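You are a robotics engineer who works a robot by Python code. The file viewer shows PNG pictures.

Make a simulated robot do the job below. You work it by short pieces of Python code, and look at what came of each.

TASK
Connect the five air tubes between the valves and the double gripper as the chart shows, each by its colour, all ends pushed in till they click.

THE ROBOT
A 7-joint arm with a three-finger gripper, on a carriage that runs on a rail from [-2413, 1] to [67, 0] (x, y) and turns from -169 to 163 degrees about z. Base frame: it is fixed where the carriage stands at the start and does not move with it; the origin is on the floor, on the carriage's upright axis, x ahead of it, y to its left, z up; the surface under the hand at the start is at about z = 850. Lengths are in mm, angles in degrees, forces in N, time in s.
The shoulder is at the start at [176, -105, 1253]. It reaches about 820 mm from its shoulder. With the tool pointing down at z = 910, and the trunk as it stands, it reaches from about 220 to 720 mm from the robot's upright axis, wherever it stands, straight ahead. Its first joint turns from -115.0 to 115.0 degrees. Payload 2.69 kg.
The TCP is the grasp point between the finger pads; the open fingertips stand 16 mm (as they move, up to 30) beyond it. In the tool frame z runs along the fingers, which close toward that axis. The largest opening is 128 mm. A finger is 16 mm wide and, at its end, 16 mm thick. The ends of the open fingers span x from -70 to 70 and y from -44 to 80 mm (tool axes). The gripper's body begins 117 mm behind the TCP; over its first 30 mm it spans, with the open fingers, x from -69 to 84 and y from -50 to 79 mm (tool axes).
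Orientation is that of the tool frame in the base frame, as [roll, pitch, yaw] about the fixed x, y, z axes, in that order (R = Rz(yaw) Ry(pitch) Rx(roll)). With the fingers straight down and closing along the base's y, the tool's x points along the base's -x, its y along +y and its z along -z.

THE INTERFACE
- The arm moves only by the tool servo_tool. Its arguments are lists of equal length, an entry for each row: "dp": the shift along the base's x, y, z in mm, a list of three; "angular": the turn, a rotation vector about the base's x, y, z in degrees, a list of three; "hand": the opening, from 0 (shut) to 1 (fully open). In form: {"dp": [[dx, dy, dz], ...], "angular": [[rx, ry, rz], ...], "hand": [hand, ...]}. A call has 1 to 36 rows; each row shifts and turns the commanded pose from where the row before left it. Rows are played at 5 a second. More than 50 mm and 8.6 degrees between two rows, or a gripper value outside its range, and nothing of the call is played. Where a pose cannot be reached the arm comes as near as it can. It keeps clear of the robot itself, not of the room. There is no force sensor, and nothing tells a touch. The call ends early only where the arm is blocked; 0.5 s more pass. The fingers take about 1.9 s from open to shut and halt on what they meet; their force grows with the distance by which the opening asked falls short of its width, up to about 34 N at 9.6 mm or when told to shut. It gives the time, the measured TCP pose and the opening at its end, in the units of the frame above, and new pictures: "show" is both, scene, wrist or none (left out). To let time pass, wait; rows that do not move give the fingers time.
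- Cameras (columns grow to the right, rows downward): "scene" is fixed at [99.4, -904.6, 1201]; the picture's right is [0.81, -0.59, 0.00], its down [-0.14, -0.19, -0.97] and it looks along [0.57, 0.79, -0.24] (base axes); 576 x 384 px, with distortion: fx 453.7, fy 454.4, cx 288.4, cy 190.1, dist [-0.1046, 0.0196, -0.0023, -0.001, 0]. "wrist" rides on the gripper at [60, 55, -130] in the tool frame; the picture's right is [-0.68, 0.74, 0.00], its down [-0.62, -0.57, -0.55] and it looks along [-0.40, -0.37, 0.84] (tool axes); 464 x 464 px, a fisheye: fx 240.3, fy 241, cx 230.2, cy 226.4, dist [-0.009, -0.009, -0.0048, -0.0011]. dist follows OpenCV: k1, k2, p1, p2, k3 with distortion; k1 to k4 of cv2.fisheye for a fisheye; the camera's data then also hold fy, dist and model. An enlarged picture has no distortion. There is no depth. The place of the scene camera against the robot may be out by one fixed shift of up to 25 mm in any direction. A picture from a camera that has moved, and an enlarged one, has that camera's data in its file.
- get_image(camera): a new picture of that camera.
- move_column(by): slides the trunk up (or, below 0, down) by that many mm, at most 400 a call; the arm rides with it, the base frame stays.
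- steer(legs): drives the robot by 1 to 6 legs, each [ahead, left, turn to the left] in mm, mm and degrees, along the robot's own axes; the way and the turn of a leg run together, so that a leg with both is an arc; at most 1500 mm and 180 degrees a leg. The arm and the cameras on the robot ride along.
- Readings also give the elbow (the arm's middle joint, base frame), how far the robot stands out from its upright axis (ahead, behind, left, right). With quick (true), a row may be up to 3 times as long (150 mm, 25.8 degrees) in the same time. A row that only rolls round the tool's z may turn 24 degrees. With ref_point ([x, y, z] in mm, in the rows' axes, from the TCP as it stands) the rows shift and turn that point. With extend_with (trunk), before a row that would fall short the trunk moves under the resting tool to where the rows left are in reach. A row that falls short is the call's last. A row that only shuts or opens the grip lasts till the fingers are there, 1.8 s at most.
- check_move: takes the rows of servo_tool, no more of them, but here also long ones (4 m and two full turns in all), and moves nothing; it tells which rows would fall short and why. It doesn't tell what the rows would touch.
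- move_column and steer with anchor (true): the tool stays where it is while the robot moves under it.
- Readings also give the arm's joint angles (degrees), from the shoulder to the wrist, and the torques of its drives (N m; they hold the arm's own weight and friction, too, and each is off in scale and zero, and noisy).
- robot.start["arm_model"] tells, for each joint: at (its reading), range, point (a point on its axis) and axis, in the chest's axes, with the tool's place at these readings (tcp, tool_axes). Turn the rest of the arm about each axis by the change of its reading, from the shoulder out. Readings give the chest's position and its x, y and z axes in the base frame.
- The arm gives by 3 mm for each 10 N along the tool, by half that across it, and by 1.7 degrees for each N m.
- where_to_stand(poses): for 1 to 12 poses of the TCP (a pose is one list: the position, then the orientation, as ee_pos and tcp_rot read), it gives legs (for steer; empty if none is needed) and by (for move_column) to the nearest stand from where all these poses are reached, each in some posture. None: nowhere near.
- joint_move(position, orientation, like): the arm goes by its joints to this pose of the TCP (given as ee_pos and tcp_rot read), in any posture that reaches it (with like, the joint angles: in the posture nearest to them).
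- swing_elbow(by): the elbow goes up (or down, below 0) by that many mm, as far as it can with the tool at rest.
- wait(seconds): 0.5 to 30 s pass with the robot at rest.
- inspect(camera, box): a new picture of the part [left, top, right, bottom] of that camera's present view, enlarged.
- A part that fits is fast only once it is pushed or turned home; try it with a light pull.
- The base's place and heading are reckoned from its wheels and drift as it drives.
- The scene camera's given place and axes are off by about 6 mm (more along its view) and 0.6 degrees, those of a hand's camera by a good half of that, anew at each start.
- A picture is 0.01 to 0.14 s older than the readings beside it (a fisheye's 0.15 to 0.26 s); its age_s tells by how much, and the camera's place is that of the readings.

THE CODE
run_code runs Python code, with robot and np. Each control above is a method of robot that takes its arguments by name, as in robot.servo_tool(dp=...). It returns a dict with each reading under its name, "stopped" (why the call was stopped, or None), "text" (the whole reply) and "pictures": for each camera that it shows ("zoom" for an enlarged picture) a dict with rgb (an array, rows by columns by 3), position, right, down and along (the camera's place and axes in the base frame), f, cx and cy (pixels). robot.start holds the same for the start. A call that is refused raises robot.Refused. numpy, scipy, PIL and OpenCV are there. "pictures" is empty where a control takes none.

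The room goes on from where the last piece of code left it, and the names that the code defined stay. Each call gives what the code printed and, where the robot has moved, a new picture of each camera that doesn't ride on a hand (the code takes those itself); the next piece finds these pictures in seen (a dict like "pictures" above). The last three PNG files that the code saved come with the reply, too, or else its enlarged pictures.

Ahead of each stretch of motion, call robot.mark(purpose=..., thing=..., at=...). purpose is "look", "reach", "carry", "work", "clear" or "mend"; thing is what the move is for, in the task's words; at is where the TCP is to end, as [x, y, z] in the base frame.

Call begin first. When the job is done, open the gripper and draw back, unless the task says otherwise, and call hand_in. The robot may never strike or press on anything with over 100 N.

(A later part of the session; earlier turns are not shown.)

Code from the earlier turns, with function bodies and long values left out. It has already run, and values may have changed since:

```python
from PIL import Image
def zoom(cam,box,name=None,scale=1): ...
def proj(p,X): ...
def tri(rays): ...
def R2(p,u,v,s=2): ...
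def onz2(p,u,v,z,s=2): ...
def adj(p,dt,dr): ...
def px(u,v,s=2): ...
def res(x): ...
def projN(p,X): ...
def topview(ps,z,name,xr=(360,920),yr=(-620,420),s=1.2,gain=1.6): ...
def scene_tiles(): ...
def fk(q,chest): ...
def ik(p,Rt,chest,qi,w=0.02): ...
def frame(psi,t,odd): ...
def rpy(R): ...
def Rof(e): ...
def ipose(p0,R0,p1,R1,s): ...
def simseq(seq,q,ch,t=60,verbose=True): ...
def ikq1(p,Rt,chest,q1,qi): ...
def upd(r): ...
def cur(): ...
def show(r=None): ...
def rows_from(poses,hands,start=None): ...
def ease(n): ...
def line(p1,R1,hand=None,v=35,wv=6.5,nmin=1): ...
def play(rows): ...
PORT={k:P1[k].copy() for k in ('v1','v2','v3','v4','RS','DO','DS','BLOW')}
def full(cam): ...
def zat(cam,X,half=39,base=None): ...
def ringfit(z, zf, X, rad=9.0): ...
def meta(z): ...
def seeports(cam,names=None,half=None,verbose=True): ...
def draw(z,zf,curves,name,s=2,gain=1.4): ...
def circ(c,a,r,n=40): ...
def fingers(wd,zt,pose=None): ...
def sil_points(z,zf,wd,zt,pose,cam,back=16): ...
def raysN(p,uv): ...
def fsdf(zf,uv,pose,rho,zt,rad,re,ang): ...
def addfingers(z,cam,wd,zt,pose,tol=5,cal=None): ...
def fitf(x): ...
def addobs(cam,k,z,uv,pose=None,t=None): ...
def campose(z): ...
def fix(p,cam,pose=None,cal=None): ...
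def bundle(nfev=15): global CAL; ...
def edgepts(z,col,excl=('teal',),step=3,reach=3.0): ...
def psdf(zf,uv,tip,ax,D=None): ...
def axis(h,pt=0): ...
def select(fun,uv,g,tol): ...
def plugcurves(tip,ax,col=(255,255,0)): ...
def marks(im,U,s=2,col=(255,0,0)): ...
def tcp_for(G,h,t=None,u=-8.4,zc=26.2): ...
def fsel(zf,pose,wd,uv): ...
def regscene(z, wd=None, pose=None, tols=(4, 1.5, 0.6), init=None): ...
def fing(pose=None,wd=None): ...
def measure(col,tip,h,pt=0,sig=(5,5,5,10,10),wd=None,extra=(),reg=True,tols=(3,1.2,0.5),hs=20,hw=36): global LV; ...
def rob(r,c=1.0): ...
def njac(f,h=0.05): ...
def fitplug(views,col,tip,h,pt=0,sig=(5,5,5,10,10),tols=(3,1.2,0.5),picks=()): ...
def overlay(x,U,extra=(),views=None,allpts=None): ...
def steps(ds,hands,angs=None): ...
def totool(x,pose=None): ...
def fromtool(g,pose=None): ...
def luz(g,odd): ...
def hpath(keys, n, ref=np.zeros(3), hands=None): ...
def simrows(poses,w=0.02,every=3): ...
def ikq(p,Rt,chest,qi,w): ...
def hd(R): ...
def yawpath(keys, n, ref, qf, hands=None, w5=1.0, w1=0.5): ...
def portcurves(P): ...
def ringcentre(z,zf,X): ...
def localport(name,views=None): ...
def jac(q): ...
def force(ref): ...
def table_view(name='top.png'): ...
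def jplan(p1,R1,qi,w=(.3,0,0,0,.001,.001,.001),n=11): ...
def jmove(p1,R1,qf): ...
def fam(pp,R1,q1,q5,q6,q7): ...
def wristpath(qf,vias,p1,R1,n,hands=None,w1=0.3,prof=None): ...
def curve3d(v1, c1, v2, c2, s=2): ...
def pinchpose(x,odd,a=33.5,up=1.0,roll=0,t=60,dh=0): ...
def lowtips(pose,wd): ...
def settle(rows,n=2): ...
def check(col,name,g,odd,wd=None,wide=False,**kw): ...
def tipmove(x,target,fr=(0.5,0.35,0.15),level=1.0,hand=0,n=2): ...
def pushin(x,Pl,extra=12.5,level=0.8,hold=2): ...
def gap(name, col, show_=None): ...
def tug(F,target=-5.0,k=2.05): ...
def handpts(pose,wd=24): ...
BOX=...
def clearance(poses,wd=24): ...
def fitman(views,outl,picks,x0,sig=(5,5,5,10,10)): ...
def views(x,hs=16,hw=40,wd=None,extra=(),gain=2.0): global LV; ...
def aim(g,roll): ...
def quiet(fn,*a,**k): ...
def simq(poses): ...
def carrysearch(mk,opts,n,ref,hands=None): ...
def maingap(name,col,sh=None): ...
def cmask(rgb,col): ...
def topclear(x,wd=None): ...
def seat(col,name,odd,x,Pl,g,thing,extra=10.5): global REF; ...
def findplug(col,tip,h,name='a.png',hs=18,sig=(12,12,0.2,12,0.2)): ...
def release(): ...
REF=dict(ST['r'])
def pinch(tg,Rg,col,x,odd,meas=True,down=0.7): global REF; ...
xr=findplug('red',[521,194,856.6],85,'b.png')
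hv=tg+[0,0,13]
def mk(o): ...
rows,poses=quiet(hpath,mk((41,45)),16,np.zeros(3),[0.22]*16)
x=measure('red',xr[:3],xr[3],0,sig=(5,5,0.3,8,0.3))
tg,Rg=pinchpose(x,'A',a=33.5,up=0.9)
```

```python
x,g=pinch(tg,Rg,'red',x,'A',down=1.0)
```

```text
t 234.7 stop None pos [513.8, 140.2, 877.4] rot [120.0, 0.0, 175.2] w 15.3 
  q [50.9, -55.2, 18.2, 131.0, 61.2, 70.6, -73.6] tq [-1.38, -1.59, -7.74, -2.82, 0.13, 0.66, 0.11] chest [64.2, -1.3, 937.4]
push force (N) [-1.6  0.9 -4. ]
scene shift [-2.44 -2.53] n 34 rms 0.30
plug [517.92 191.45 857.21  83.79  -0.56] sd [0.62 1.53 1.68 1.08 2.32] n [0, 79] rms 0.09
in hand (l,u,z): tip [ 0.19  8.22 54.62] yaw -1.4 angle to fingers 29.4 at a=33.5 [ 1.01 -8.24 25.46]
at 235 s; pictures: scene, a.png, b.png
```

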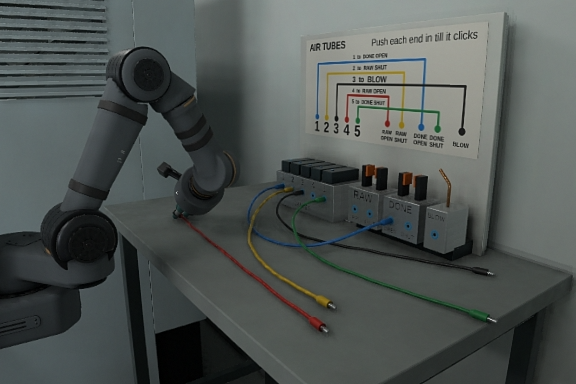

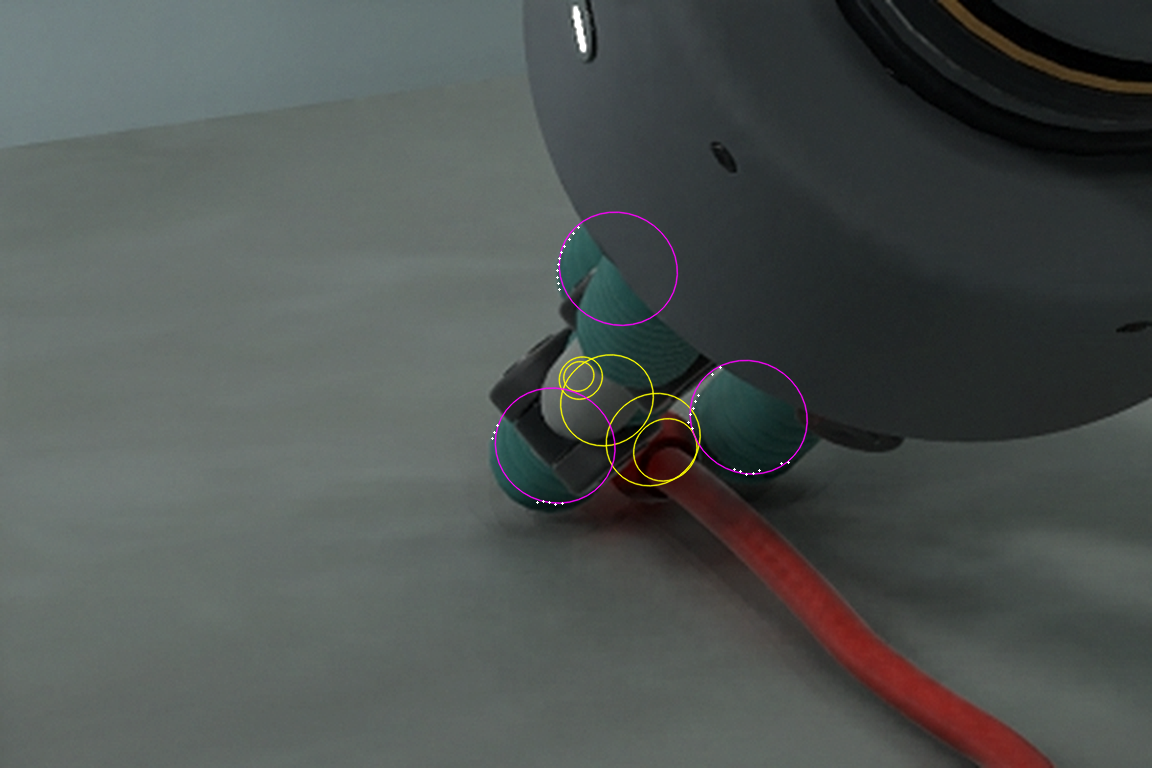

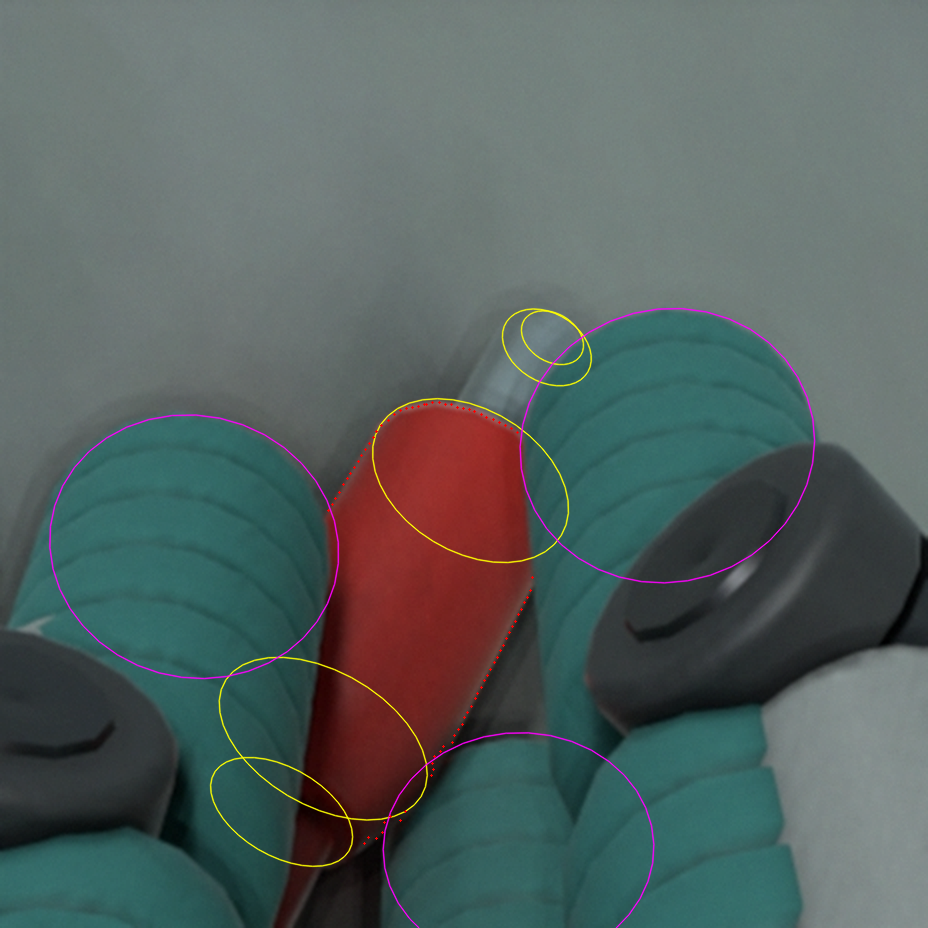

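```python
g=(np.array([-0.8,7.6,56.8]),np.array([-0.035,.495,.868])); g=(g[0],g[1]/np.linalg.norm(g[1]))
h1,t1=aim(g,0); print(h1,t1); P=PORT['v4']
def mk(o):
    tm=o
    return [([530,187,888],81,57,0),([612,125,930],56,tm+3,0),([702,33,938],26,tm,0),([766,-10,917],7,(tm+t1)/2+3,0),(P-[12,0,-1],h1,t1,0)]
rows,poses=carrysearch(mk,[46,44,42,40,38,34],19,g[0],[0]*19)
Q,em,marg,step=simq(poses); cl=clearance(poses,16); print(np.round(Q[::2]))
```

```text
2.0060890877522612 60.304904000432764
46 [ 43. -61.  11. 126.  47. -24.  66.] err 0.0 margin 9 step 18 every row is in reach
44 [ 38. -54.   9. 129.  42. -25.  69.] err 0.0 margin 9 step 14 every row is in reach
42 [ 34. -49.   8. 131.  38. -24.  73.] err 0.0 margin 10 step 14 every row is in reach
40 [ 31. -44.   7. 132.  34. -24.  76.] err 0.0 margin 11 step 14 every row is in reach
38 [ 28. -40.   6. 134.  30. -24.  78.] err 0.0 margin 11 step 14 every row is in reach
34 [ 24. -33.   4. 135.  25. -24.  82.] err 0.0 margin 12 step 16 every row is in reach
best 40 {'valve': 29.2, 'sol': 33.1, 'grip': 112.4, 'jaws': 132.0, 'noz': 323.8, 'panel': 107.7, 'table': 17.6} max 6.3
[[ 51. -55.  18. 131.  61.  71. -74.]
 [ 49. -55.   9. 130.  58.  67. -59.]
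 [ 47. -53.   1. 127.  52.  61. -40.]
 [ 42. -49.  -4. 121.  39.  56. -14.]
 [ 37. -44.  -6. 118.  29.  53.   5.]
 [ 33. -37.  -7. 116.  22.  49.  21.]
 [ 28. -30.  -6. 114.  15.  45.  36.]
 [ 23. -24.  -6. 118.  16.  32.  48.]
 [ 25. -30.  -4. 128.  30.   6.  54.]
 [ 30. -42.   3. 131.  33. -16.  69.]]
at 243 s; pictures: scene
```

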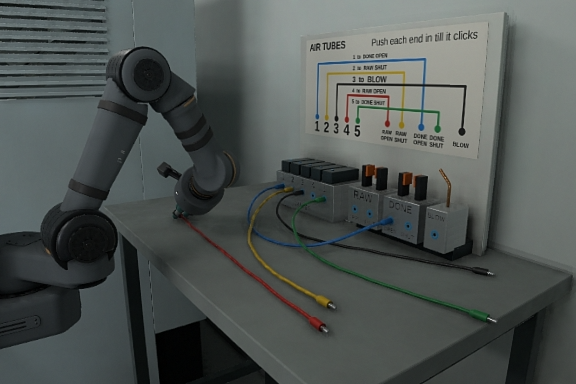

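```python
robot.mark(purpose='carry',thing='red tube, valve end to valve 4',at=[float(v) for v in poses[-1][0]])
r=play(settle(rows,2))
x,g,Pl=check('red','v4',g,'A',wide=True)
```

```text
t 247.9 stop None pos [742.0, -15.6, 926.6] rot [120.0, -0.4, 92.3] w 15.3 
  q [36.1, -50.9, 8.5, 129.9, 37.7, -24.0, 72.8] tq [-0.13, -1.17, -9.47, -6.12, -0.26, -1.62, 0.1] chest [64.5, -1.0, 937.1]
scene shift [-1.57  0.06] n 115 rms 0.23
plug [794.97 -13.83 905.15   1.35   0.08] sd [0.11 0.21 0.26 0.49 0.58] n [38, 54] rms 0.14
in hand (l,u,z): tip [-0.51  7.92 56.63] yaw -1.0 angle to fingers 30.1 at a=33.5 [ 0.05 -8.87 27.64]
  ring [ 0.    2.23 -0.39] 90 8.76
  ring [ 0.   -0.24 -1.7 ] 66 8.82
port v4 [806.34 -15.97 904.77] miss [0.22, 0.23]
tip-port [-11.36   2.14   0.37] heading, pitch [1.35 0.08]
at 248 s; pictures: scene, a.png, b.png
```

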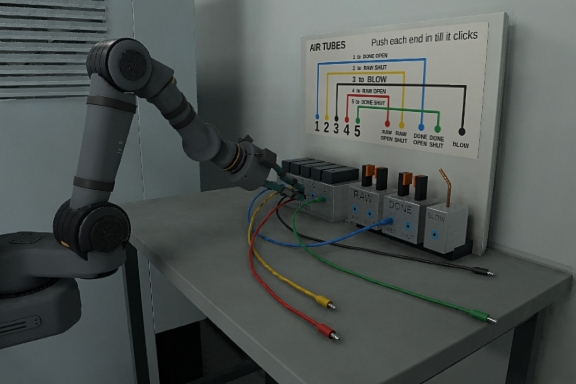

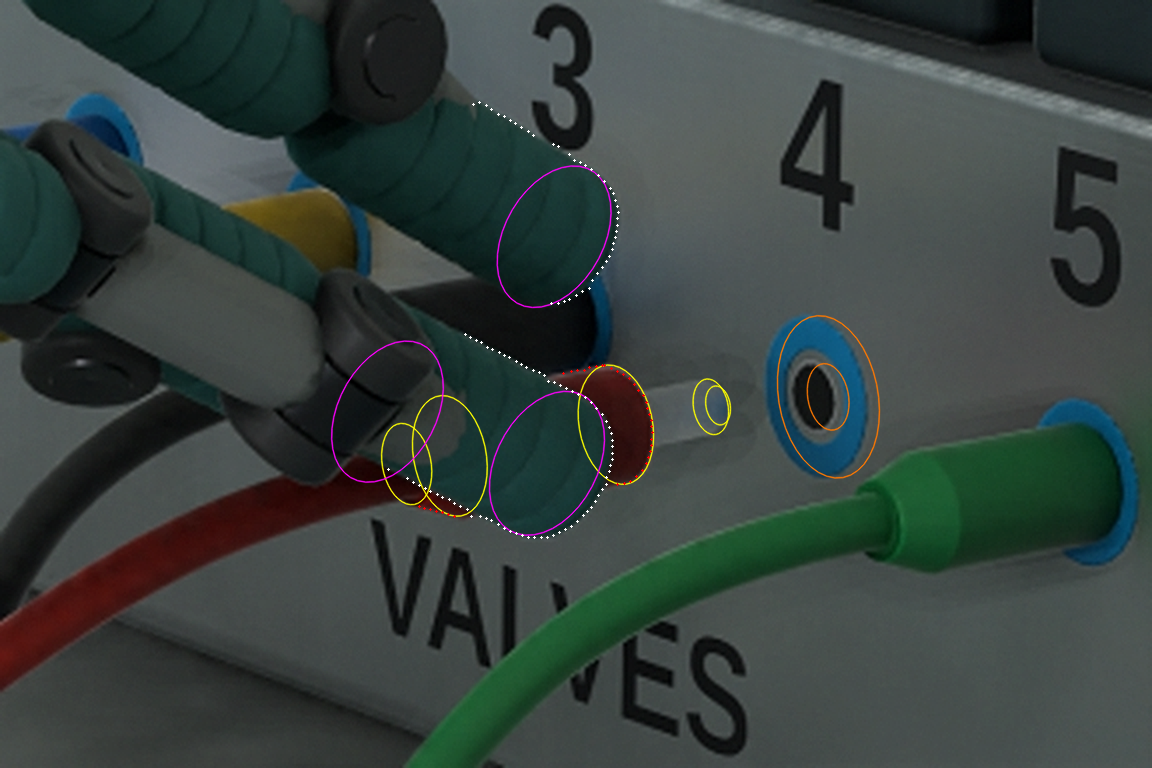

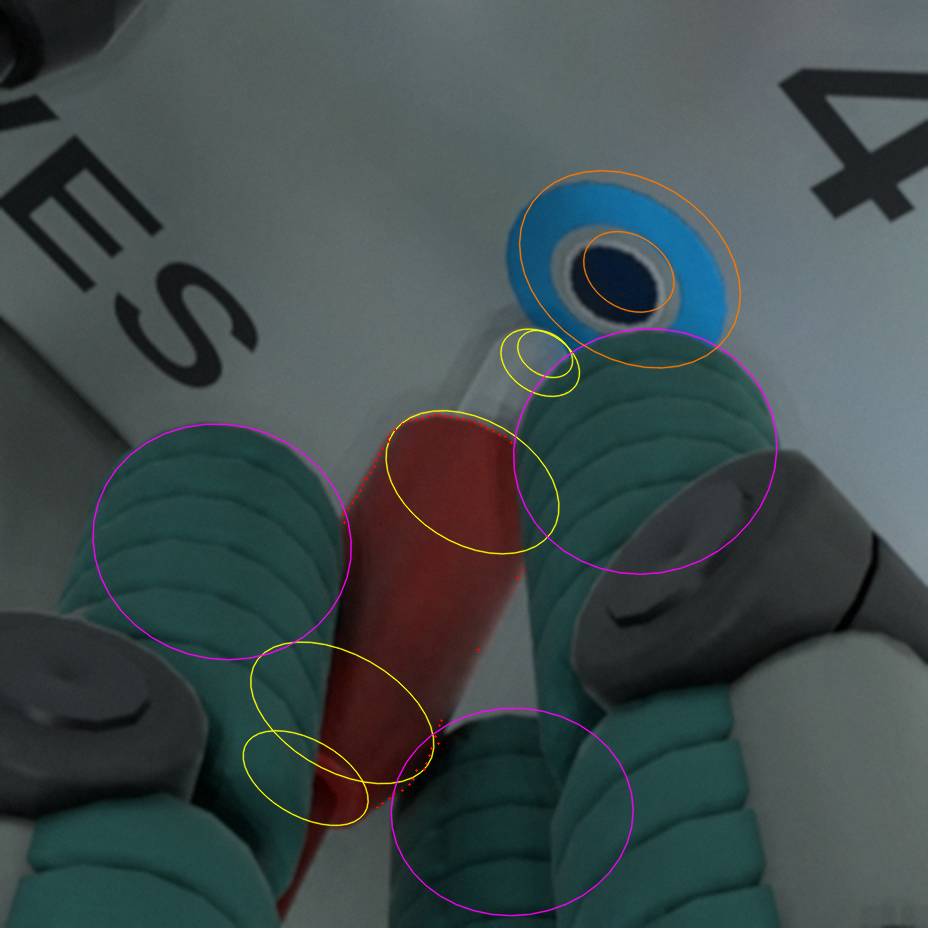

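```python
x,g,Pl,F=seat('red','v4','A',x,Pl,g,'red tube into valve 4')
```

```text
t 251.0 stop None pos [749.9, -17.2, 925.6] rot [119.9, -0.4, 90.9] w 15.3 
  q [34.1, -48.6, 9.3, 129.1, 40.5, -24.6, 71.1] tq [-1.01, -0.6, -10.04, -6.05, -0.17, -1.62, -0.01] chest [64.4, -1.0, 937.1]
scene shift [-1.62 -0.32] n 115 rms 0.22
plug [803.04 -17.   904.    -0.44  -0.12] sd [0.11 0.21 0.26 0.49 0.6 ] n [37, 57] rms 0.14
in hand (l,u,z): tip [-0.79  7.77 56.83] yaw -1.3 angle to fingers 29.8 at a=33.5 [-0.   -8.87 27.76]
  ring [ 0.    2.31 -0.8 ] 78 8.76
  ring [ 0.    0.46 -1.77] 58 8.83
port v4 [806.78 -15.41 904.27] miss [0.14, 0.15]
tip-port [-3.73 -1.59 -0.27] heading, pitch [-0.44 -0.12]
top finger clear 3.84
NOT PUSHED
at 251 s; pictures: scene, a.png, b.png
```

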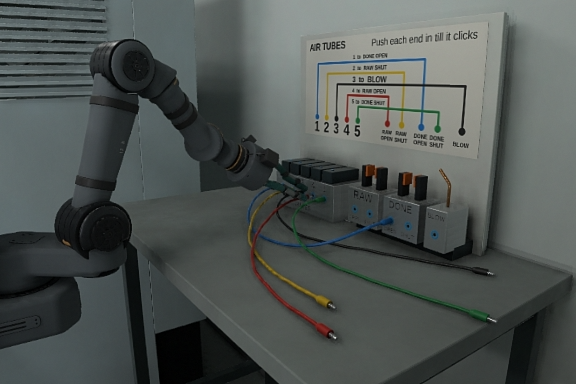

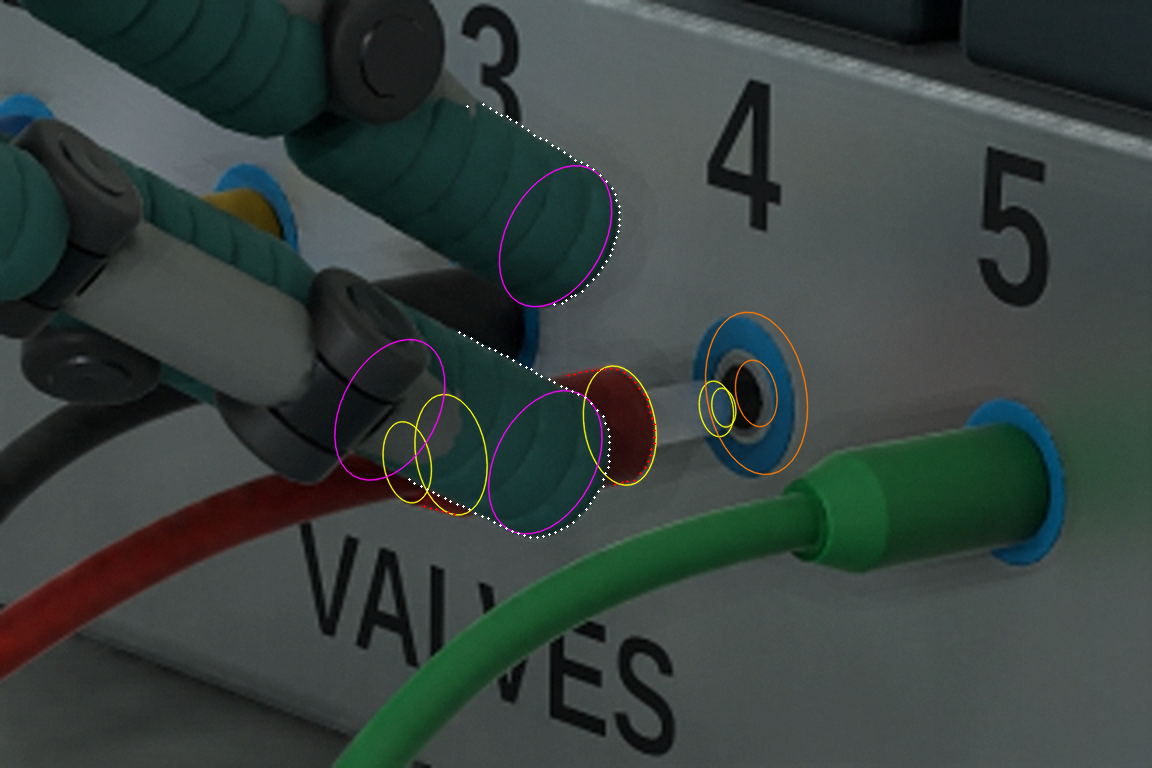

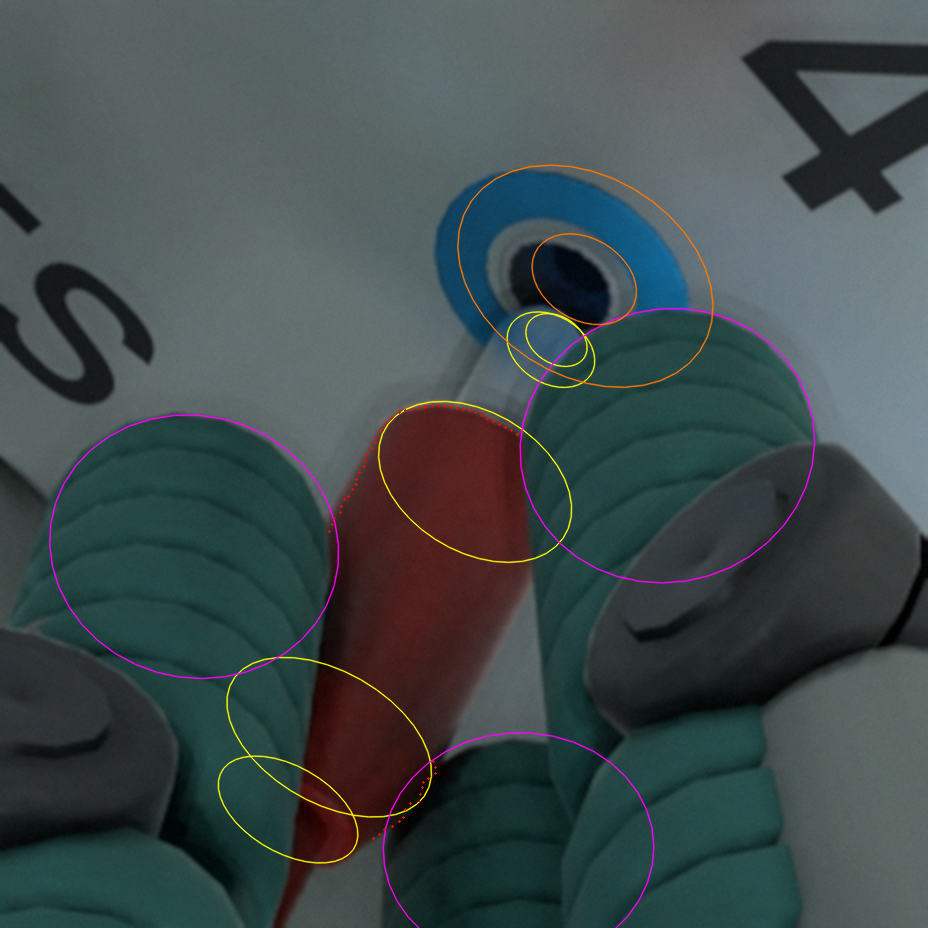

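```python
def press(col,name,x,Pl,thing,extra=10.5,target=-4.8):
    robot.mark(purpose='work',thing=thing,at=[float(v) for v in cur()[0]+[Pl[0]-x[0]+14,0,0]])
    pushin(x,Pl,extra,level=0.5); F=force(REF); G_=gap(name,col); print('gap pressed',G_)
    if max(G_,key=lambda a:a[1])[0]>0.6 or F[0]<14: print('NOT HOME?'); gap(name,col,'c.png'); return F
    F=tug(F,target); print('gap pulled',gap(name,col,'c.png')); return F
F=press('red','v4',x,Pl-[0,0.2,0],'red tube into valve 4')
```

```text
t 253.2 stop None pos [768.2, -16.1, 926.2] rot [120.8, -0.4, 90.8] w 15.3 
  q [31.9, -44.8, 12.1, 124.0, 40.7, -20.5, 67.6] tq [-2.13, 0.16, -9.64, -12.26, -0.73, -3.82, 0.06] chest [60.4, 0.5, 938.0]
push force (N) [22.4  1.4 -2.3]
gap pressed [(-0.72, 0.58), (0.28, 1.51), (5.83, 0.94)]
t 254.2 stop None pos [767.8, -16.2, 925.8] rot [119.8, -0.3, 90.8] w 15.3 
  q [33.3, -46.9, 11.8, 125.4, 39.8, -23.1, 70.3] tq [-0.09, -1.15, -10.25, -5.53, -0.2, -1.3, 0.07] chest [64.7, 0.1, 938.4]
push force (N) [-4.5 -0.4  1.3]
gap pulled [(-0.77, 0.61), (0.28, 1.46), (5.83, 0.93)]
at 254 s; pictures: scene, c.png
```

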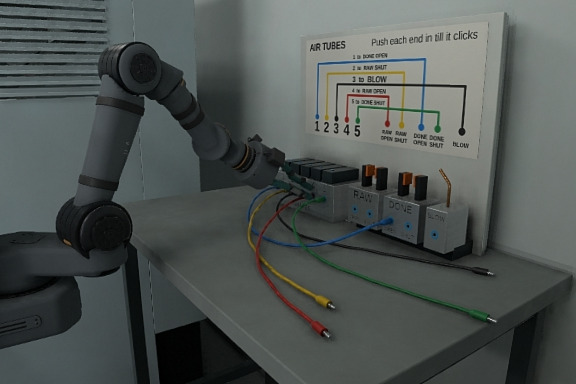

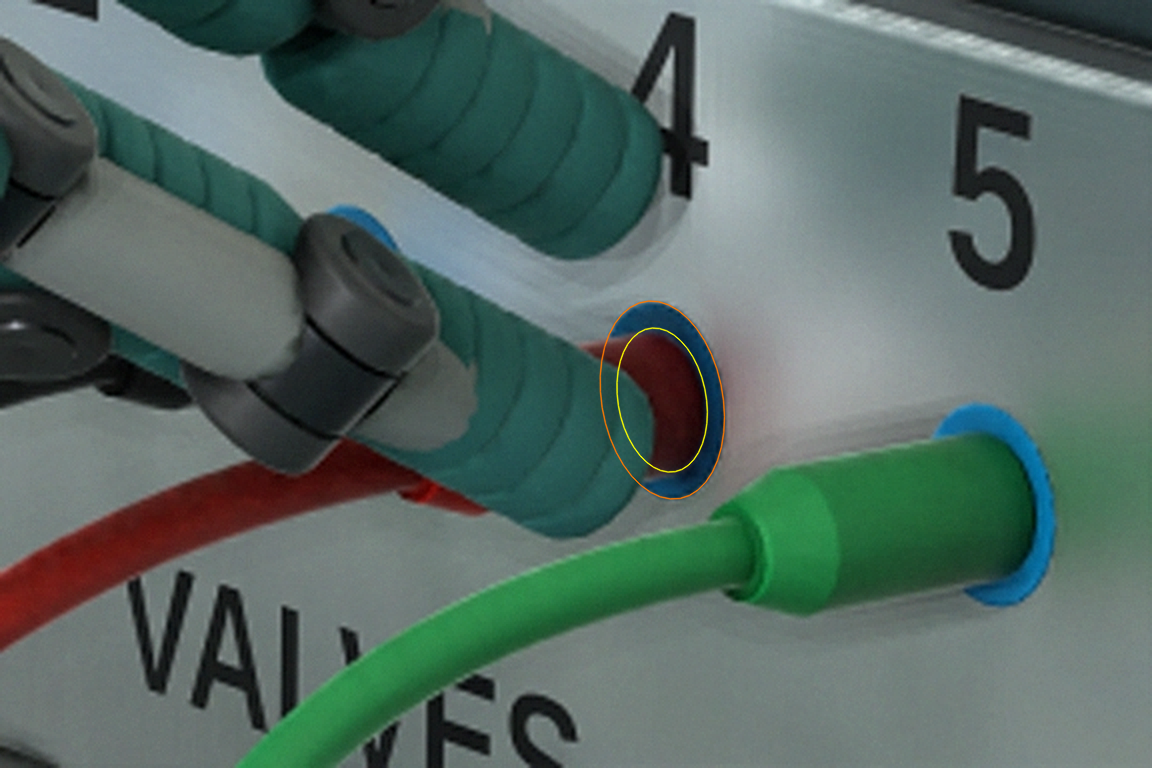

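```python
table_view()
z=zat('scene',np.array([835,-470,880.]),45); zf=fix(z,'scene')
def boxc(lo,hi):
    lo,hi=np.array(lo,float),np.array(hi,float); cs=[]
    for a in range(3):
        for i in (0,1):
            for j in (0,1):
                p=lo.copy(); b,c=[k for k in range(3) if k!=a]; p[b]=(lo,hi)[i][b]; p[c]=(lo,hi)[j][c]; q=p.copy(); q[a]=hi[a]; cs.append((np.linspace(p,q,10),(0,255,255)))
    return cs
draw(z,zf,boxc(*BOX['grip'])+boxc(*BOX['noz'])+plugcurves(np.array([840,-517,856.6]),axis(-68)),'a.png',gain=1.6)
z=zat('scene',np.array([835,-360,960.]),50); zf=fix(z,'scene')
draw(z,zf,boxc(*BOX['grip'])+boxc(*BOX['noz'])+boxc(*BOX['jaws']),'b.png',gain=1.6)
```

```text
at 259 s; pictures: top.png, a.png, b.png
```

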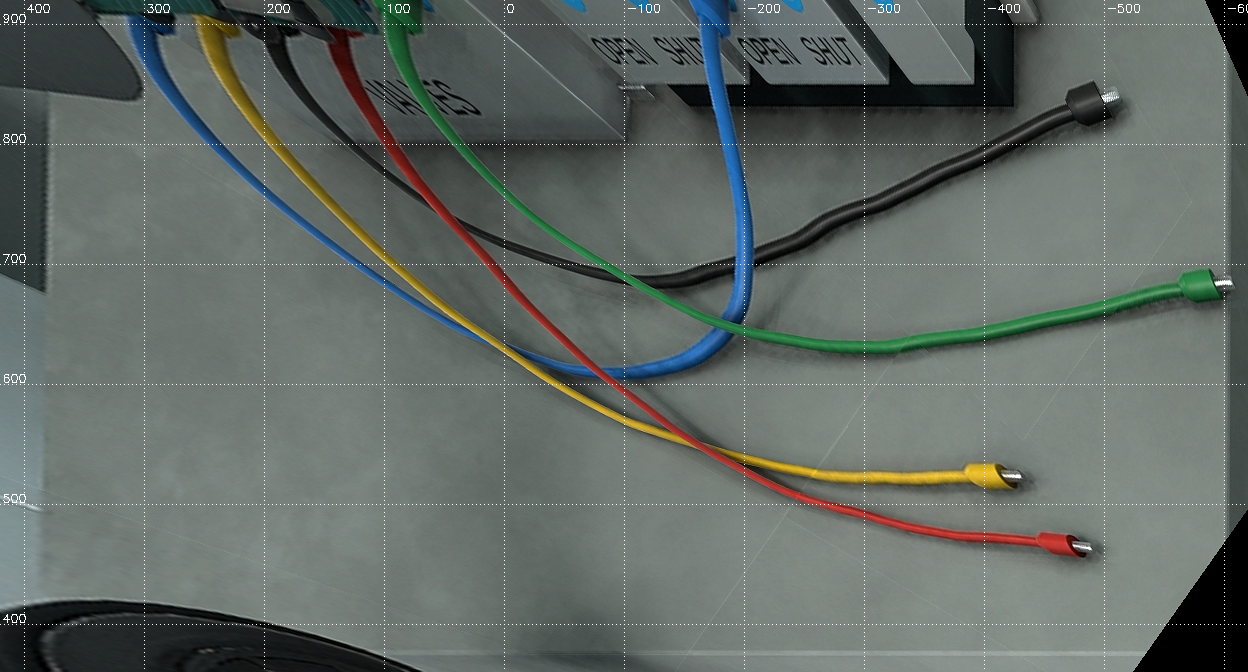

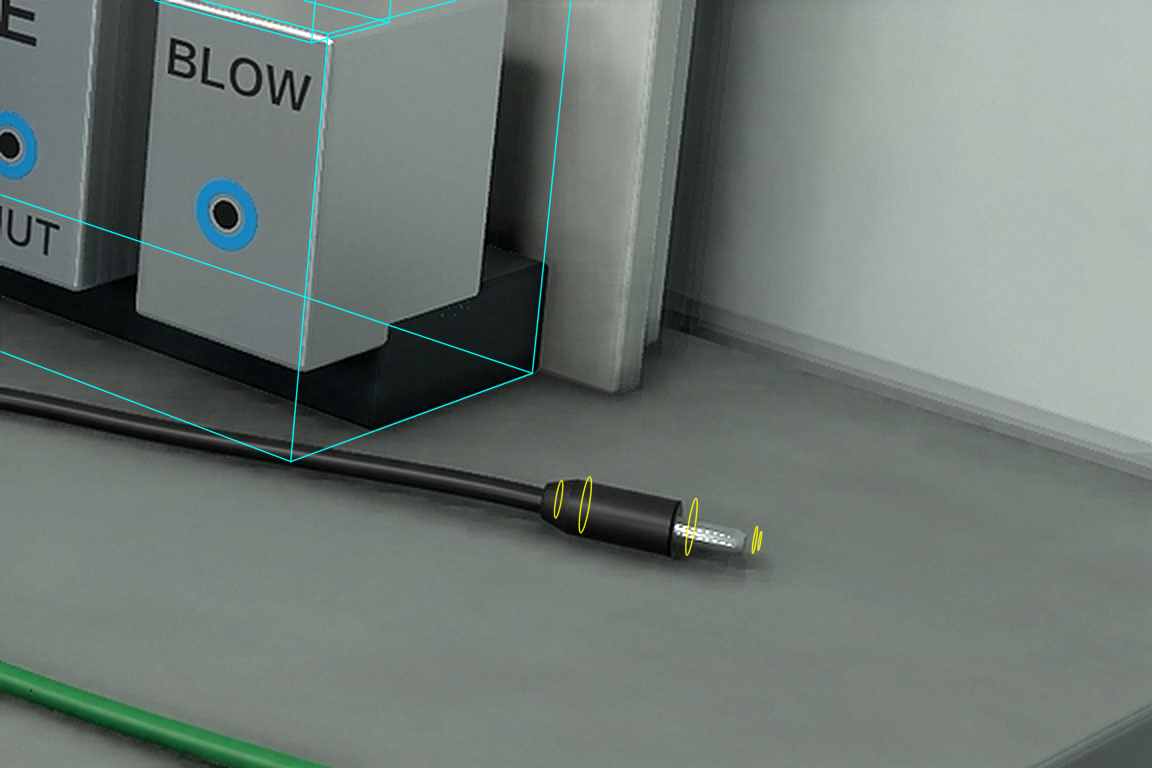

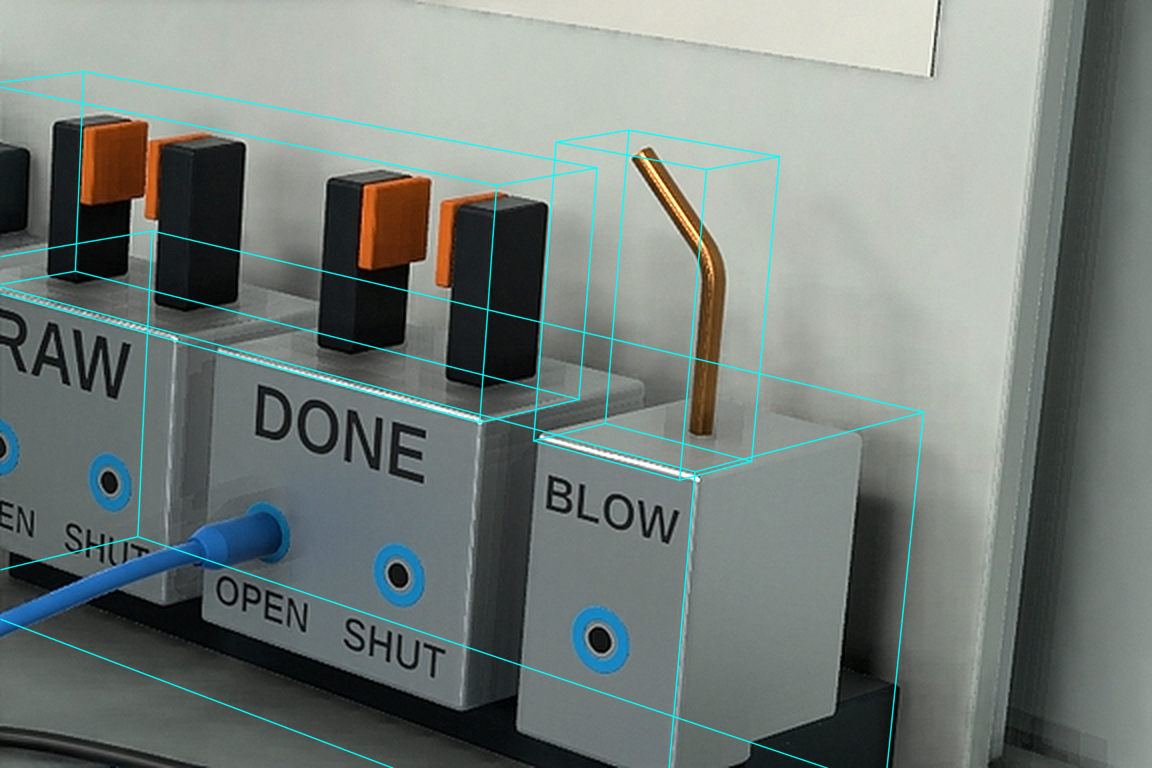

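```python
z=zat('scene',np.array([835,-470,880.]),45); zf=fix(z,'scene')
xk,U=fitman([(z,zf)],[[(585,480),(620,487),(660,495),(590,542),(630,549),(665,555)]],[(0,0,(746,541)),(0,14,(675,528))],[838,-514,856.6,-70,0],sig=(8,8,0.2,12,0.2))
draw(z,zf,plugcurves(xk[:3],axis(*xk[3:])),'a.png',gain=1.6)
def densehand(pose,wd=28):
    P=[]
    for a in np.radians([90,-30,210]):
        e=np.array([np.cos(a),np.sin(a),0]); t=np.array([-np.sin(a),np.cos(a),0]); r=wd/2+8
        K=np.array([(r+8,26,5),(r+8,0,8),(r+15,-14,11),(r+15,-48,12),(54,-112,11)],float)
        for s_ in np.linspace(0,4,33):
            rr,zz,hw=[np.interp(s_,range(5),K[:,i]) for i in range(3)]; P+=[e*rr+t*s*hw+[0,0,zz] for s in(-1,0,1)]
    F=np.array(P); P=[]
    for zz in np.arange(-117,-260,-15): P+=[[53*np.cos(a),53*np.sin(a),zz] for a in np.linspace(0,2*np.pi,48)]
    B=np.array(P); P=[]
    a=np.radians(150); e=np.array([np.cos(a),np.sin(a),0]); t=np.array([-np.sin(a),np.cos(a),0])
    for rr,zz in((64,-118),(72,-134),(79,-150),(79,-170),(79,-188)): P+=[e*rr+t*s*21+[0,0,zz] for s in(-1,0,1)]
    D=np.array(P); C=np.array([np.array([60,55,-135])+22*np.array([i,j,k]) for i in(-1,0,1) for j in(-1,0,1) for k in(-1,0,1)])
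    return {k:pose[0]+v@pose[1].T for k,v in dict(fing=F,body=B,box=D,cam=C).items()}
def clr2(poses,wd=28):
    out={}
    for ps in poses:
        for n,H in densehand(ps,wd).items():
            for k,(lo,hi) in BOX.items():
                d=np.linalg.norm(np.maximum(0,np.maximum(np.array(lo)-H,H-np.array(hi))),axis=1).min()
                if d<out.get(n,(1e9,))[0]: out[n]=(round(float(d),1),k)
    return out
for odd in 'AB':
    for h in (-68,-60,-55,-50,-45,-40):
        ps=pinchpose(xk,odd,a=33.5,up=0.9,dh=h-xk[3]); 
        res=[fam(ps[0],ps[1],q1,*(( 120,-50,60) if odd=='A' else (-60,50,0))) for q1 in (0,30)]
        print(odd,h,np.round(ps[0]),clr2([ps]),[(np.round(q),round(e,1)) for q,e in res])
```

```text
plug [ 837.02 -515.31  856.63  -65.73   -0.02] sd [0.63 0.38 0.2  1.34 0.2 ] rms 0.89
A -68 [ 816. -467.  878.] {'fing': (0.0, 'grip'), 'body': (0.0, 'grip'), 'box': (65.4, 'grip'), 'cam': (0.0, 'jaws')} [(array([  0.,  29.,  63.,  41., 133., -46.,  -3.]), np.float64(0.0)), (array([ 30., -11.,  58.,  52., 127., -52.,  12.]), np.float64(0.0))]
A -60 [ 814. -469.  878.] {'fing': (0.0, 'grip'), 'body': (0.0, 'grip'), 'box': (74.2, 'grip'), 'cam': (0.0, 'jaws')} [(array([  0.,  32.,  55.,  57., 121., -30.,  -3.]), np.float64(0.0)), (array([ 30.,  -7.,  51.,  66., 114., -38.,  14.]), np.float64(0.0))]
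A -55 [ 813. -469.  878.] {'fing': (0.0, 'grip'), 'body': (6.2, 'grip'), 'box': (79.7, 'grip'), 'cam': (0.0, 'jaws')} [(array([  0.,  35.,  53.,  62., 116., -22.,  -5.]), np.float64(0.0)), (array([ 30.,  -5.,  48.,  72., 105., -30.,  16.]), np.float64(0.0))]
A -50 [ 811. -470.  878.] {'fing': (0.0, 'grip'), 'body': (16.4, 'grip'), 'box': (85.2, 'grip'), 'cam': (0.0, 'noz')} [(array([  0.,  37.,  51.,  66., 113., -13., -10.]), np.float64(0.0)), (array([ 30.,  -2.,  46.,  77.,  94., -22.,  19.]), np.float64(0.0))]
A -45 [ 810. -472.  878.] {'fing': (0.0, 'grip'), 'body': (26.3, 'grip'), 'box': (90.9, 'grip'), 'cam': (0.0, 'noz')} [(array([  0.,  40.,  50.,  67., 121.,  -6., -26.]), np.float64(0.0)), (array([ 30.,   0.,  44.,  80.,  79., -15.,  26.]), np.float64(0.0))]
A -40 [ 809. -473.  878.] {'fing': (1.4, 'grip'), 'body': (35.7, 'grip'), 'box': (96.5, 'grip'), 'cam': (0.0, 'noz')} [(array([ 0., 43., 50., 67., 46.,  4., 40.]), np.float64(0.0)), (array([30.,  3., 43., 82., 52., -9., 46.]), np.float64(0.0))]
B -68 [ 816. -467.  878.] {'fing': (0.0, 'grip'), 'body': (0.0, 'grip'), 'box': (21.0, 'grip'), 'cam': (68.0, 'grip')} [(array([  0.,  29.,  63.,  41., -71.,  46., -87.]), np.float64(0.0)), (array([ 30., -11.,  58.,  52., -81.,  52., -76.]), np.float64(0.0))]
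B -60 [ 814. -469.  878.] {'fing': (0.0, 'grip'), 'body': (0.0, 'grip'), 'box': (41.5, 'grip'), 'cam': (78.6, 'grip')} [(array([  0.,  32.,  55.,  57., -74.,  30., -79.]), np.float64(0.0)), (array([ 30.,  -7.,  51.,  66., -86.,  38., -65.]), np.float64(0.0))]
B -55 [ 813. -469.  878.] {'fing': (0.0, 'grip'), 'body': (6.1, 'grip'), 'box': (53.7, 'grip'), 'cam': (84.4, 'grip')} [(array([  0.,  35.,  53.,  62., -75.,  22., -76.]), np.float64(0.0)), (array([ 30.,  -5.,  48.,  72., -91.,  30., -59.]), np.float64(0.0))]
B -50 [ 811. -470.  878.] {'fing': (0.0, 'grip'), 'body': (16.4, 'grip'), 'box': (65.4, 'grip'), 'cam': (90.2, 'grip')} [(array([  0.,  37.,  51.,  65., -74.,  13., -77.]), np.float64(0.0)), (array([ 30.,  -2.,  46.,  77., -98.,  22., -52.]), np.float64(0.0))]
B -45 [ 810. -472.  878.] {'fing': (0.0, 'grip'), 'body': (26.3, 'grip'), 'box': (76.5, 'grip'), 'cam': (96.0, 'grip')} [(array([  0.,  40.,  50.,  67., -62.,   6., -89.]), np.float64(0.0)), (array([  30.,    0.,   44.,   80., -109.,   15.,  -41.]), np.float64(0.0))]
B -40 [ 809. -473.  878.] {'fing': (1.4, 'grip'), 'body': (35.6, 'grip'), 'box': (86.9, 'grip'), 'cam': (101.8, 'grip')} [(array([   0.,   43.,   50.,   67., -132.,   -4.,  -18.]), np.float64(0.0)), (array([  30.,    3.,   43.,   82., -132.,    9.,  -18.]), np.float64(0.0))]
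at 261 s; pictures: a.png
```

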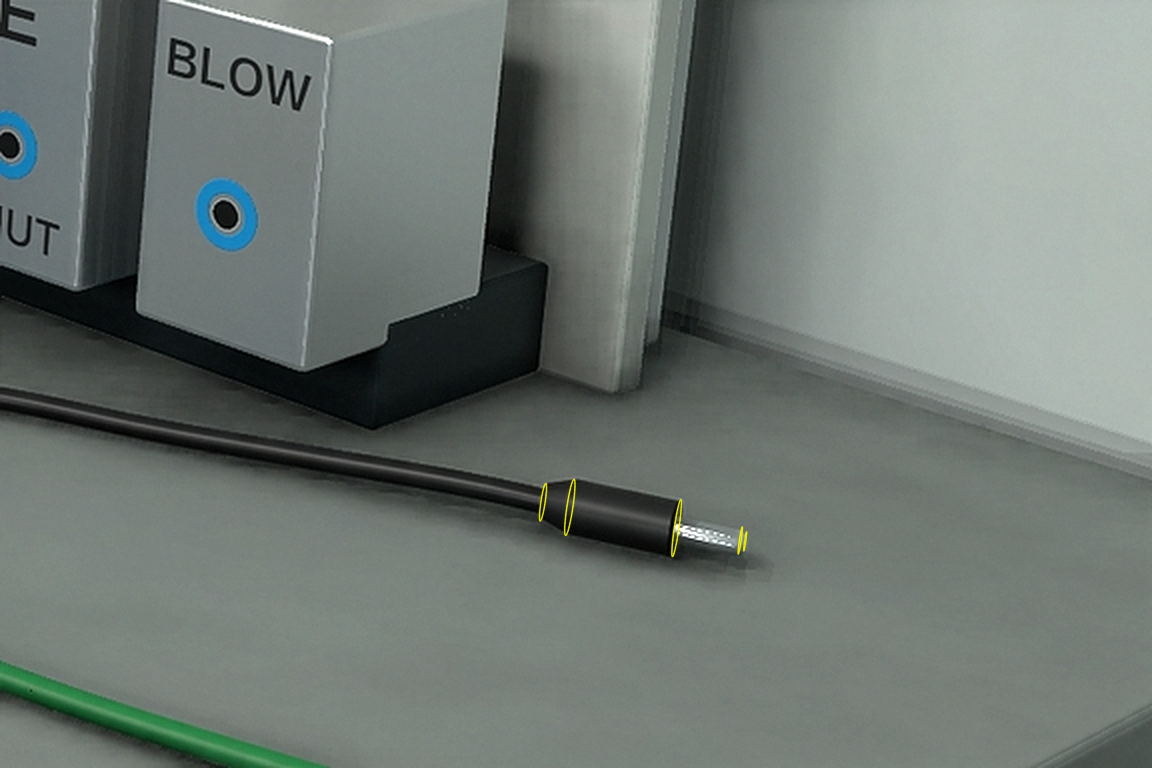

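```python
for h in (-40,-37,-35,-33,-30):
    ps=pinchpose(xk,'A',a=33.0,up=0.9,dh=h-xk[3])
    H=densehand(ps,30)['fing']; lo,hi=np.array([806.5,-420,870]),np.array([905,-140,956]); d=np.linalg.norm(np.maximum(0,np.maximum(lo-H,H-hi)),axis=1); i=d.argmin()
    print(h,np.round(ps[0]),clr2([ps],30),round(d[i],1),np.round(H[i]),np.round(ps[1].T@(H[i]-ps[0])))
z=zat('scene',cur()[0]-cur()[1][:,2]*60,45); zf=fix(z,'scene'); im=draw(z,zf,[],None,gain=2.0)
D=densehand(cur(),15)
from PIL import ImageDraw
I=Image.fromarray(im); dr=ImageDraw.Draw(I)
for k,c in (('fing',(255,0,255)),('cam',(255,255,0))):
    u,v=projN(zf,D[k])
    for a,b in zip(u,v): dr.ellipse([2*a-1,2*b-1,2*a+2,2*b+2],fill=c)
I.save('a.png')
```

```text
-40 [ 809. -473.  878.] {'fing': (1.1, 'grip'), 'body': (35.5, 'grip'), 'box': (96.5, 'grip'), 'cam': (0.0, 'noz')} 1.1 [ 807. -421.  887.] [ 39.  -9. -35.]
-37 [ 809. -474.  878.] {'fing': (3.3, 'grip'), 'body': (40.8, 'grip'), 'box': (99.8, 'grip'), 'cam': (4.5, 'noz')} 3.3 [ 804. -422.  887.] [ 39.  -9. -35.]
-35 [ 808. -475.  878.] {'fing': (5.2, 'grip'), 'body': (44.3, 'grip'), 'box': (102.0, 'grip'), 'cam': (8.4, 'noz')} 5.2 [ 805. -425.  885.] [ 39.  -9. -31.]
-33 [ 808. -475.  878.] {'fing': (6.8, 'grip'), 'body': (47.7, 'grip'), 'box': (104.3, 'grip'), 'cam': (12.3, 'noz')} 6.8 [ 803. -426.  885.] [ 39.  -9. -31.]
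-30 [ 807. -476.  878.] {'fing': (9.5, 'grip'), 'body': (52.6, 'grip'), 'box': (107.5, 'grip'), 'cam': (18.1, 'noz')} 9.5 [ 803. -429.  883.] [ 39.  -9. -27.]
at 263 s; pictures: a.png
```

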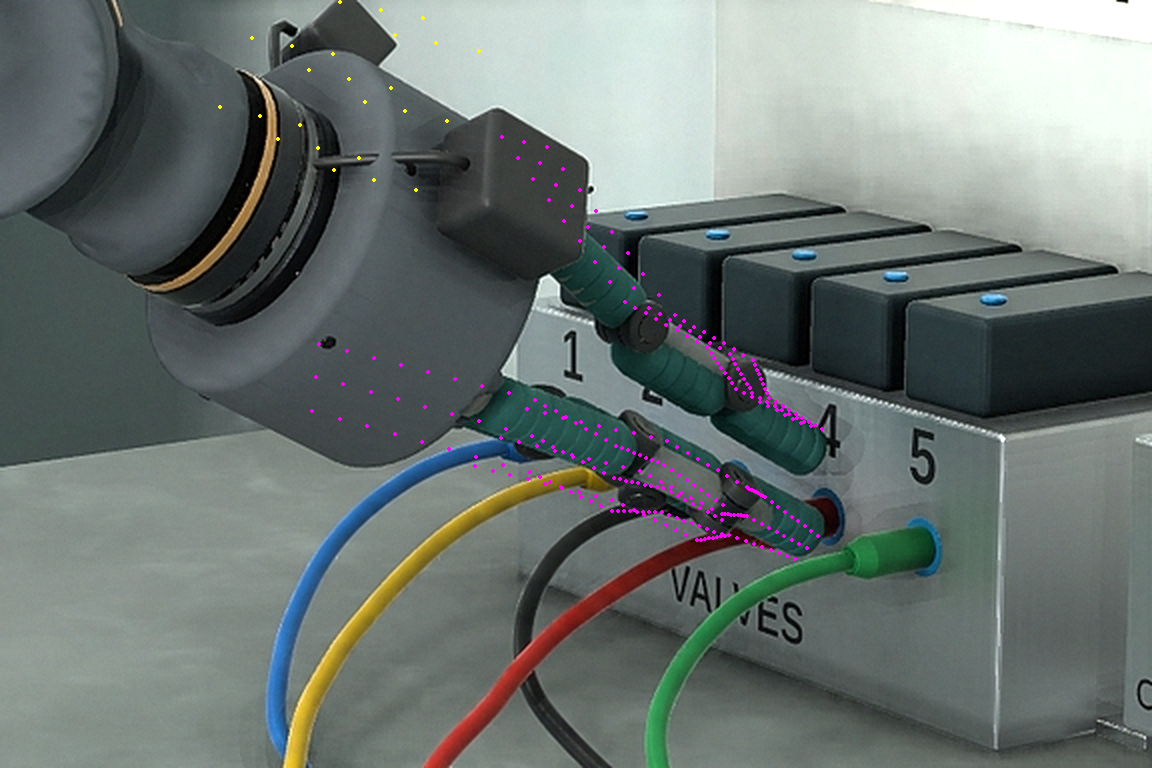

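```python
robot.mark(purpose='clear',thing='red tube at valve 4',at=[float(v) for v in cur()[0]+[-12,0,23]])
release()
tg,Rg=pinchpose(xk,'A',a=33.0,up=0.9,dh=-34-xk[3]); print(tg,hd(Rg))
hv=tg+[-2,-2,14]
def mk(o):
    tm,t2=o
    return [([738,-75,966],-3,(60+tm)/2,0),([735,-250,968],-15,tm,0),([752,-410,940],-29,t2,0),([790,-466,905],-34,(t2+180)/4,0),(hv,-34,60,0)]
for o in [(60,60),(55,57),(50,55),(45,52),(66,63),(72,66)]:
    rows,poses=quiet(hpath,mk(o),17,np.zeros(3),[0.235]*17); Q,em,marg,step=simq(poses); print(o,np.round(Q[-1]),round(em,1),round(marg),round(step),'q6',np.round(Q[::2,5]),'q5',np.round(Q[::2,4]), robot.check_move(**rows)['text'][:40],clr2(poses,30), np.linalg.norm(rows['dp'],axis=1).max().round(1))
```

```text
t 264.1 stop None pos [752.9, -15.3, 950.0] rot [119.7, -0.2, 90.8] w 28.5 
  q [29.5, -42.4, 5.4, 127.5, 44.5, -18.9, 62.5] tq [-0.45, -1.0, -9.0, -6.52, -0.22, -1.49, 0.1] chest [63.8, -0.1, 938.4]
[ 807.96 -474.78  877.56] [-34.  60.  -0.]
(60, 60) [ 44. -12.  42.  80.  35.  -3.  57.] 0.0 18 7 q6 [-19. -15. -12. -10.  -8.  -6.  -6.  -6.  -4.] q5 [44. 45. 42. 37. 33. 32. 32. 34. 36.] every row is in reach {'fing': (8.7, 'grip'), 'body': (50.1, 'grip'), 'box': (109.8, 'grip'), 'cam': (12.4, 'noz')} 37.3
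(55, 57) [ 46. -14.  43.  80.  46.  -3.  47.] 0.0 17 6 q6 [-19. -10.  -3.   2.   6.   5.   2.  -1.  -3.] q5 [44. 47. 45. 43. 41. 42. 44. 45. 46.] every row is in reach {'fing': (8.7, 'grip'), 'body': (50.1, 'grip'), 'box': (109.8, 'grip'), 'cam': (12.4, 'noz')} 37.4
(50, 55) [ 46. -14.  43.  80.  45.  -3.  48.] 0.0 15 12 q6 [-19.  -5.   6.  15.  19.  17.  10.   3.  -2.] q5 [44. 46. 39. 32. 28. 31. 38. 44. 46.] every row is in reach {'fing': (8.7, 'grip'), 'body': (50.1, 'grip'), 'box': (109.8, 'grip'), 'cam': (12.4, 'noz')} 37.6
(45, 52) [ 45. -13.  42.  80.  39.  -3.  54.] 0.0 15 19 q6 [-19.  -0.  14.  25.  31.  28.  20.  10.  -1.] q5 [44. 43. 29. 20. 15. 17. 25. 33. 39.] every row is in reach {'fing': (8.7, 'grip'), 'body': (50.1, 'grip'), 'box': (109.8, 'grip'), 'cam': (12.4, 'noz')} 38.2
(66, 63) [ 43. -10.  42.  80.  25.  -3.  68.] 0.0 17 8 q6 [-19. -20. -21. -23. -22. -19. -15. -11.  -6.] q5 [44. 42. 36. 28. 21. 19. 20. 23. 25.] every row is in reach {'fing': (8.7, 'grip'), 'body': (50.1, 'grip'), 'box': (109.8, 'grip'), 'cam': (12.4, 'noz')} 37.4
(72, 66) [42. -9. 42. 80. 21. -3. 72.] 0.0 15 7 q6 [-19. -25. -31. -36. -37. -32. -24. -16.  -7.] q5 [44. 40. 33. 25. 20. 16. 16. 19. 21.] every row is in reach {'fing': (8.7, 'grip'), 'body': (50.1, 'grip'), 'box': (109.8, 'grip'), 'cam': (12.4, 'noz')} 37.7
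at 264 s; pictures: scene
```

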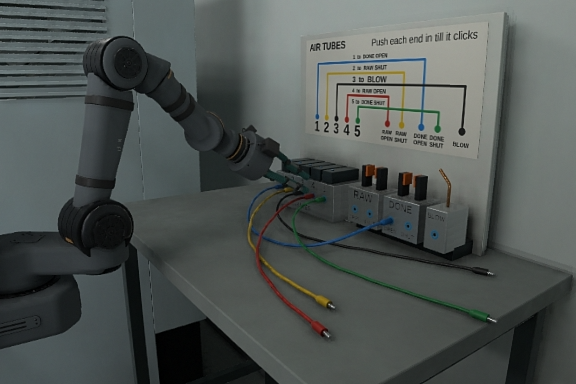

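```python
rows,poses=quiet(hpath,mk((58,59)),18,np.zeros(3),[0.235]*18)
robot.mark(purpose='reach',thing='black tube, gripper end',at=[float(v) for v in tg])
r=play(settle(rows,2)); print(hv-cur()[0], clr2([cur()],30))
views(xk,hs=24,hw=50)
zoom('wrist',[0,0,464,464],'c.png')
```

```text
t 268.5 stop None pos [807.0, -476.7, 891.3] rot [120.1, -0.3, 56.0] w 30.2 
  q [45.0, -13.0, 42.8, 79.2, 39.5, -2.8, 53.3] tq [-0.24, -1.35, -17.04, -7.45, -0.01, -1.35, 0.1] chest [64.0, -0.2, 938.4]
[-1.04 -0.08  0.26] {'fing': (8.1, 'grip'), 'body': (49.3, 'grip'), 'box': (109.2, 'grip'), 'cam': (11.5, 'noz')}
scene shift [-1.09  0.54] n 165 rms 0.19
at 268 s; pictures: scene, a.png, b.png, c.png
```

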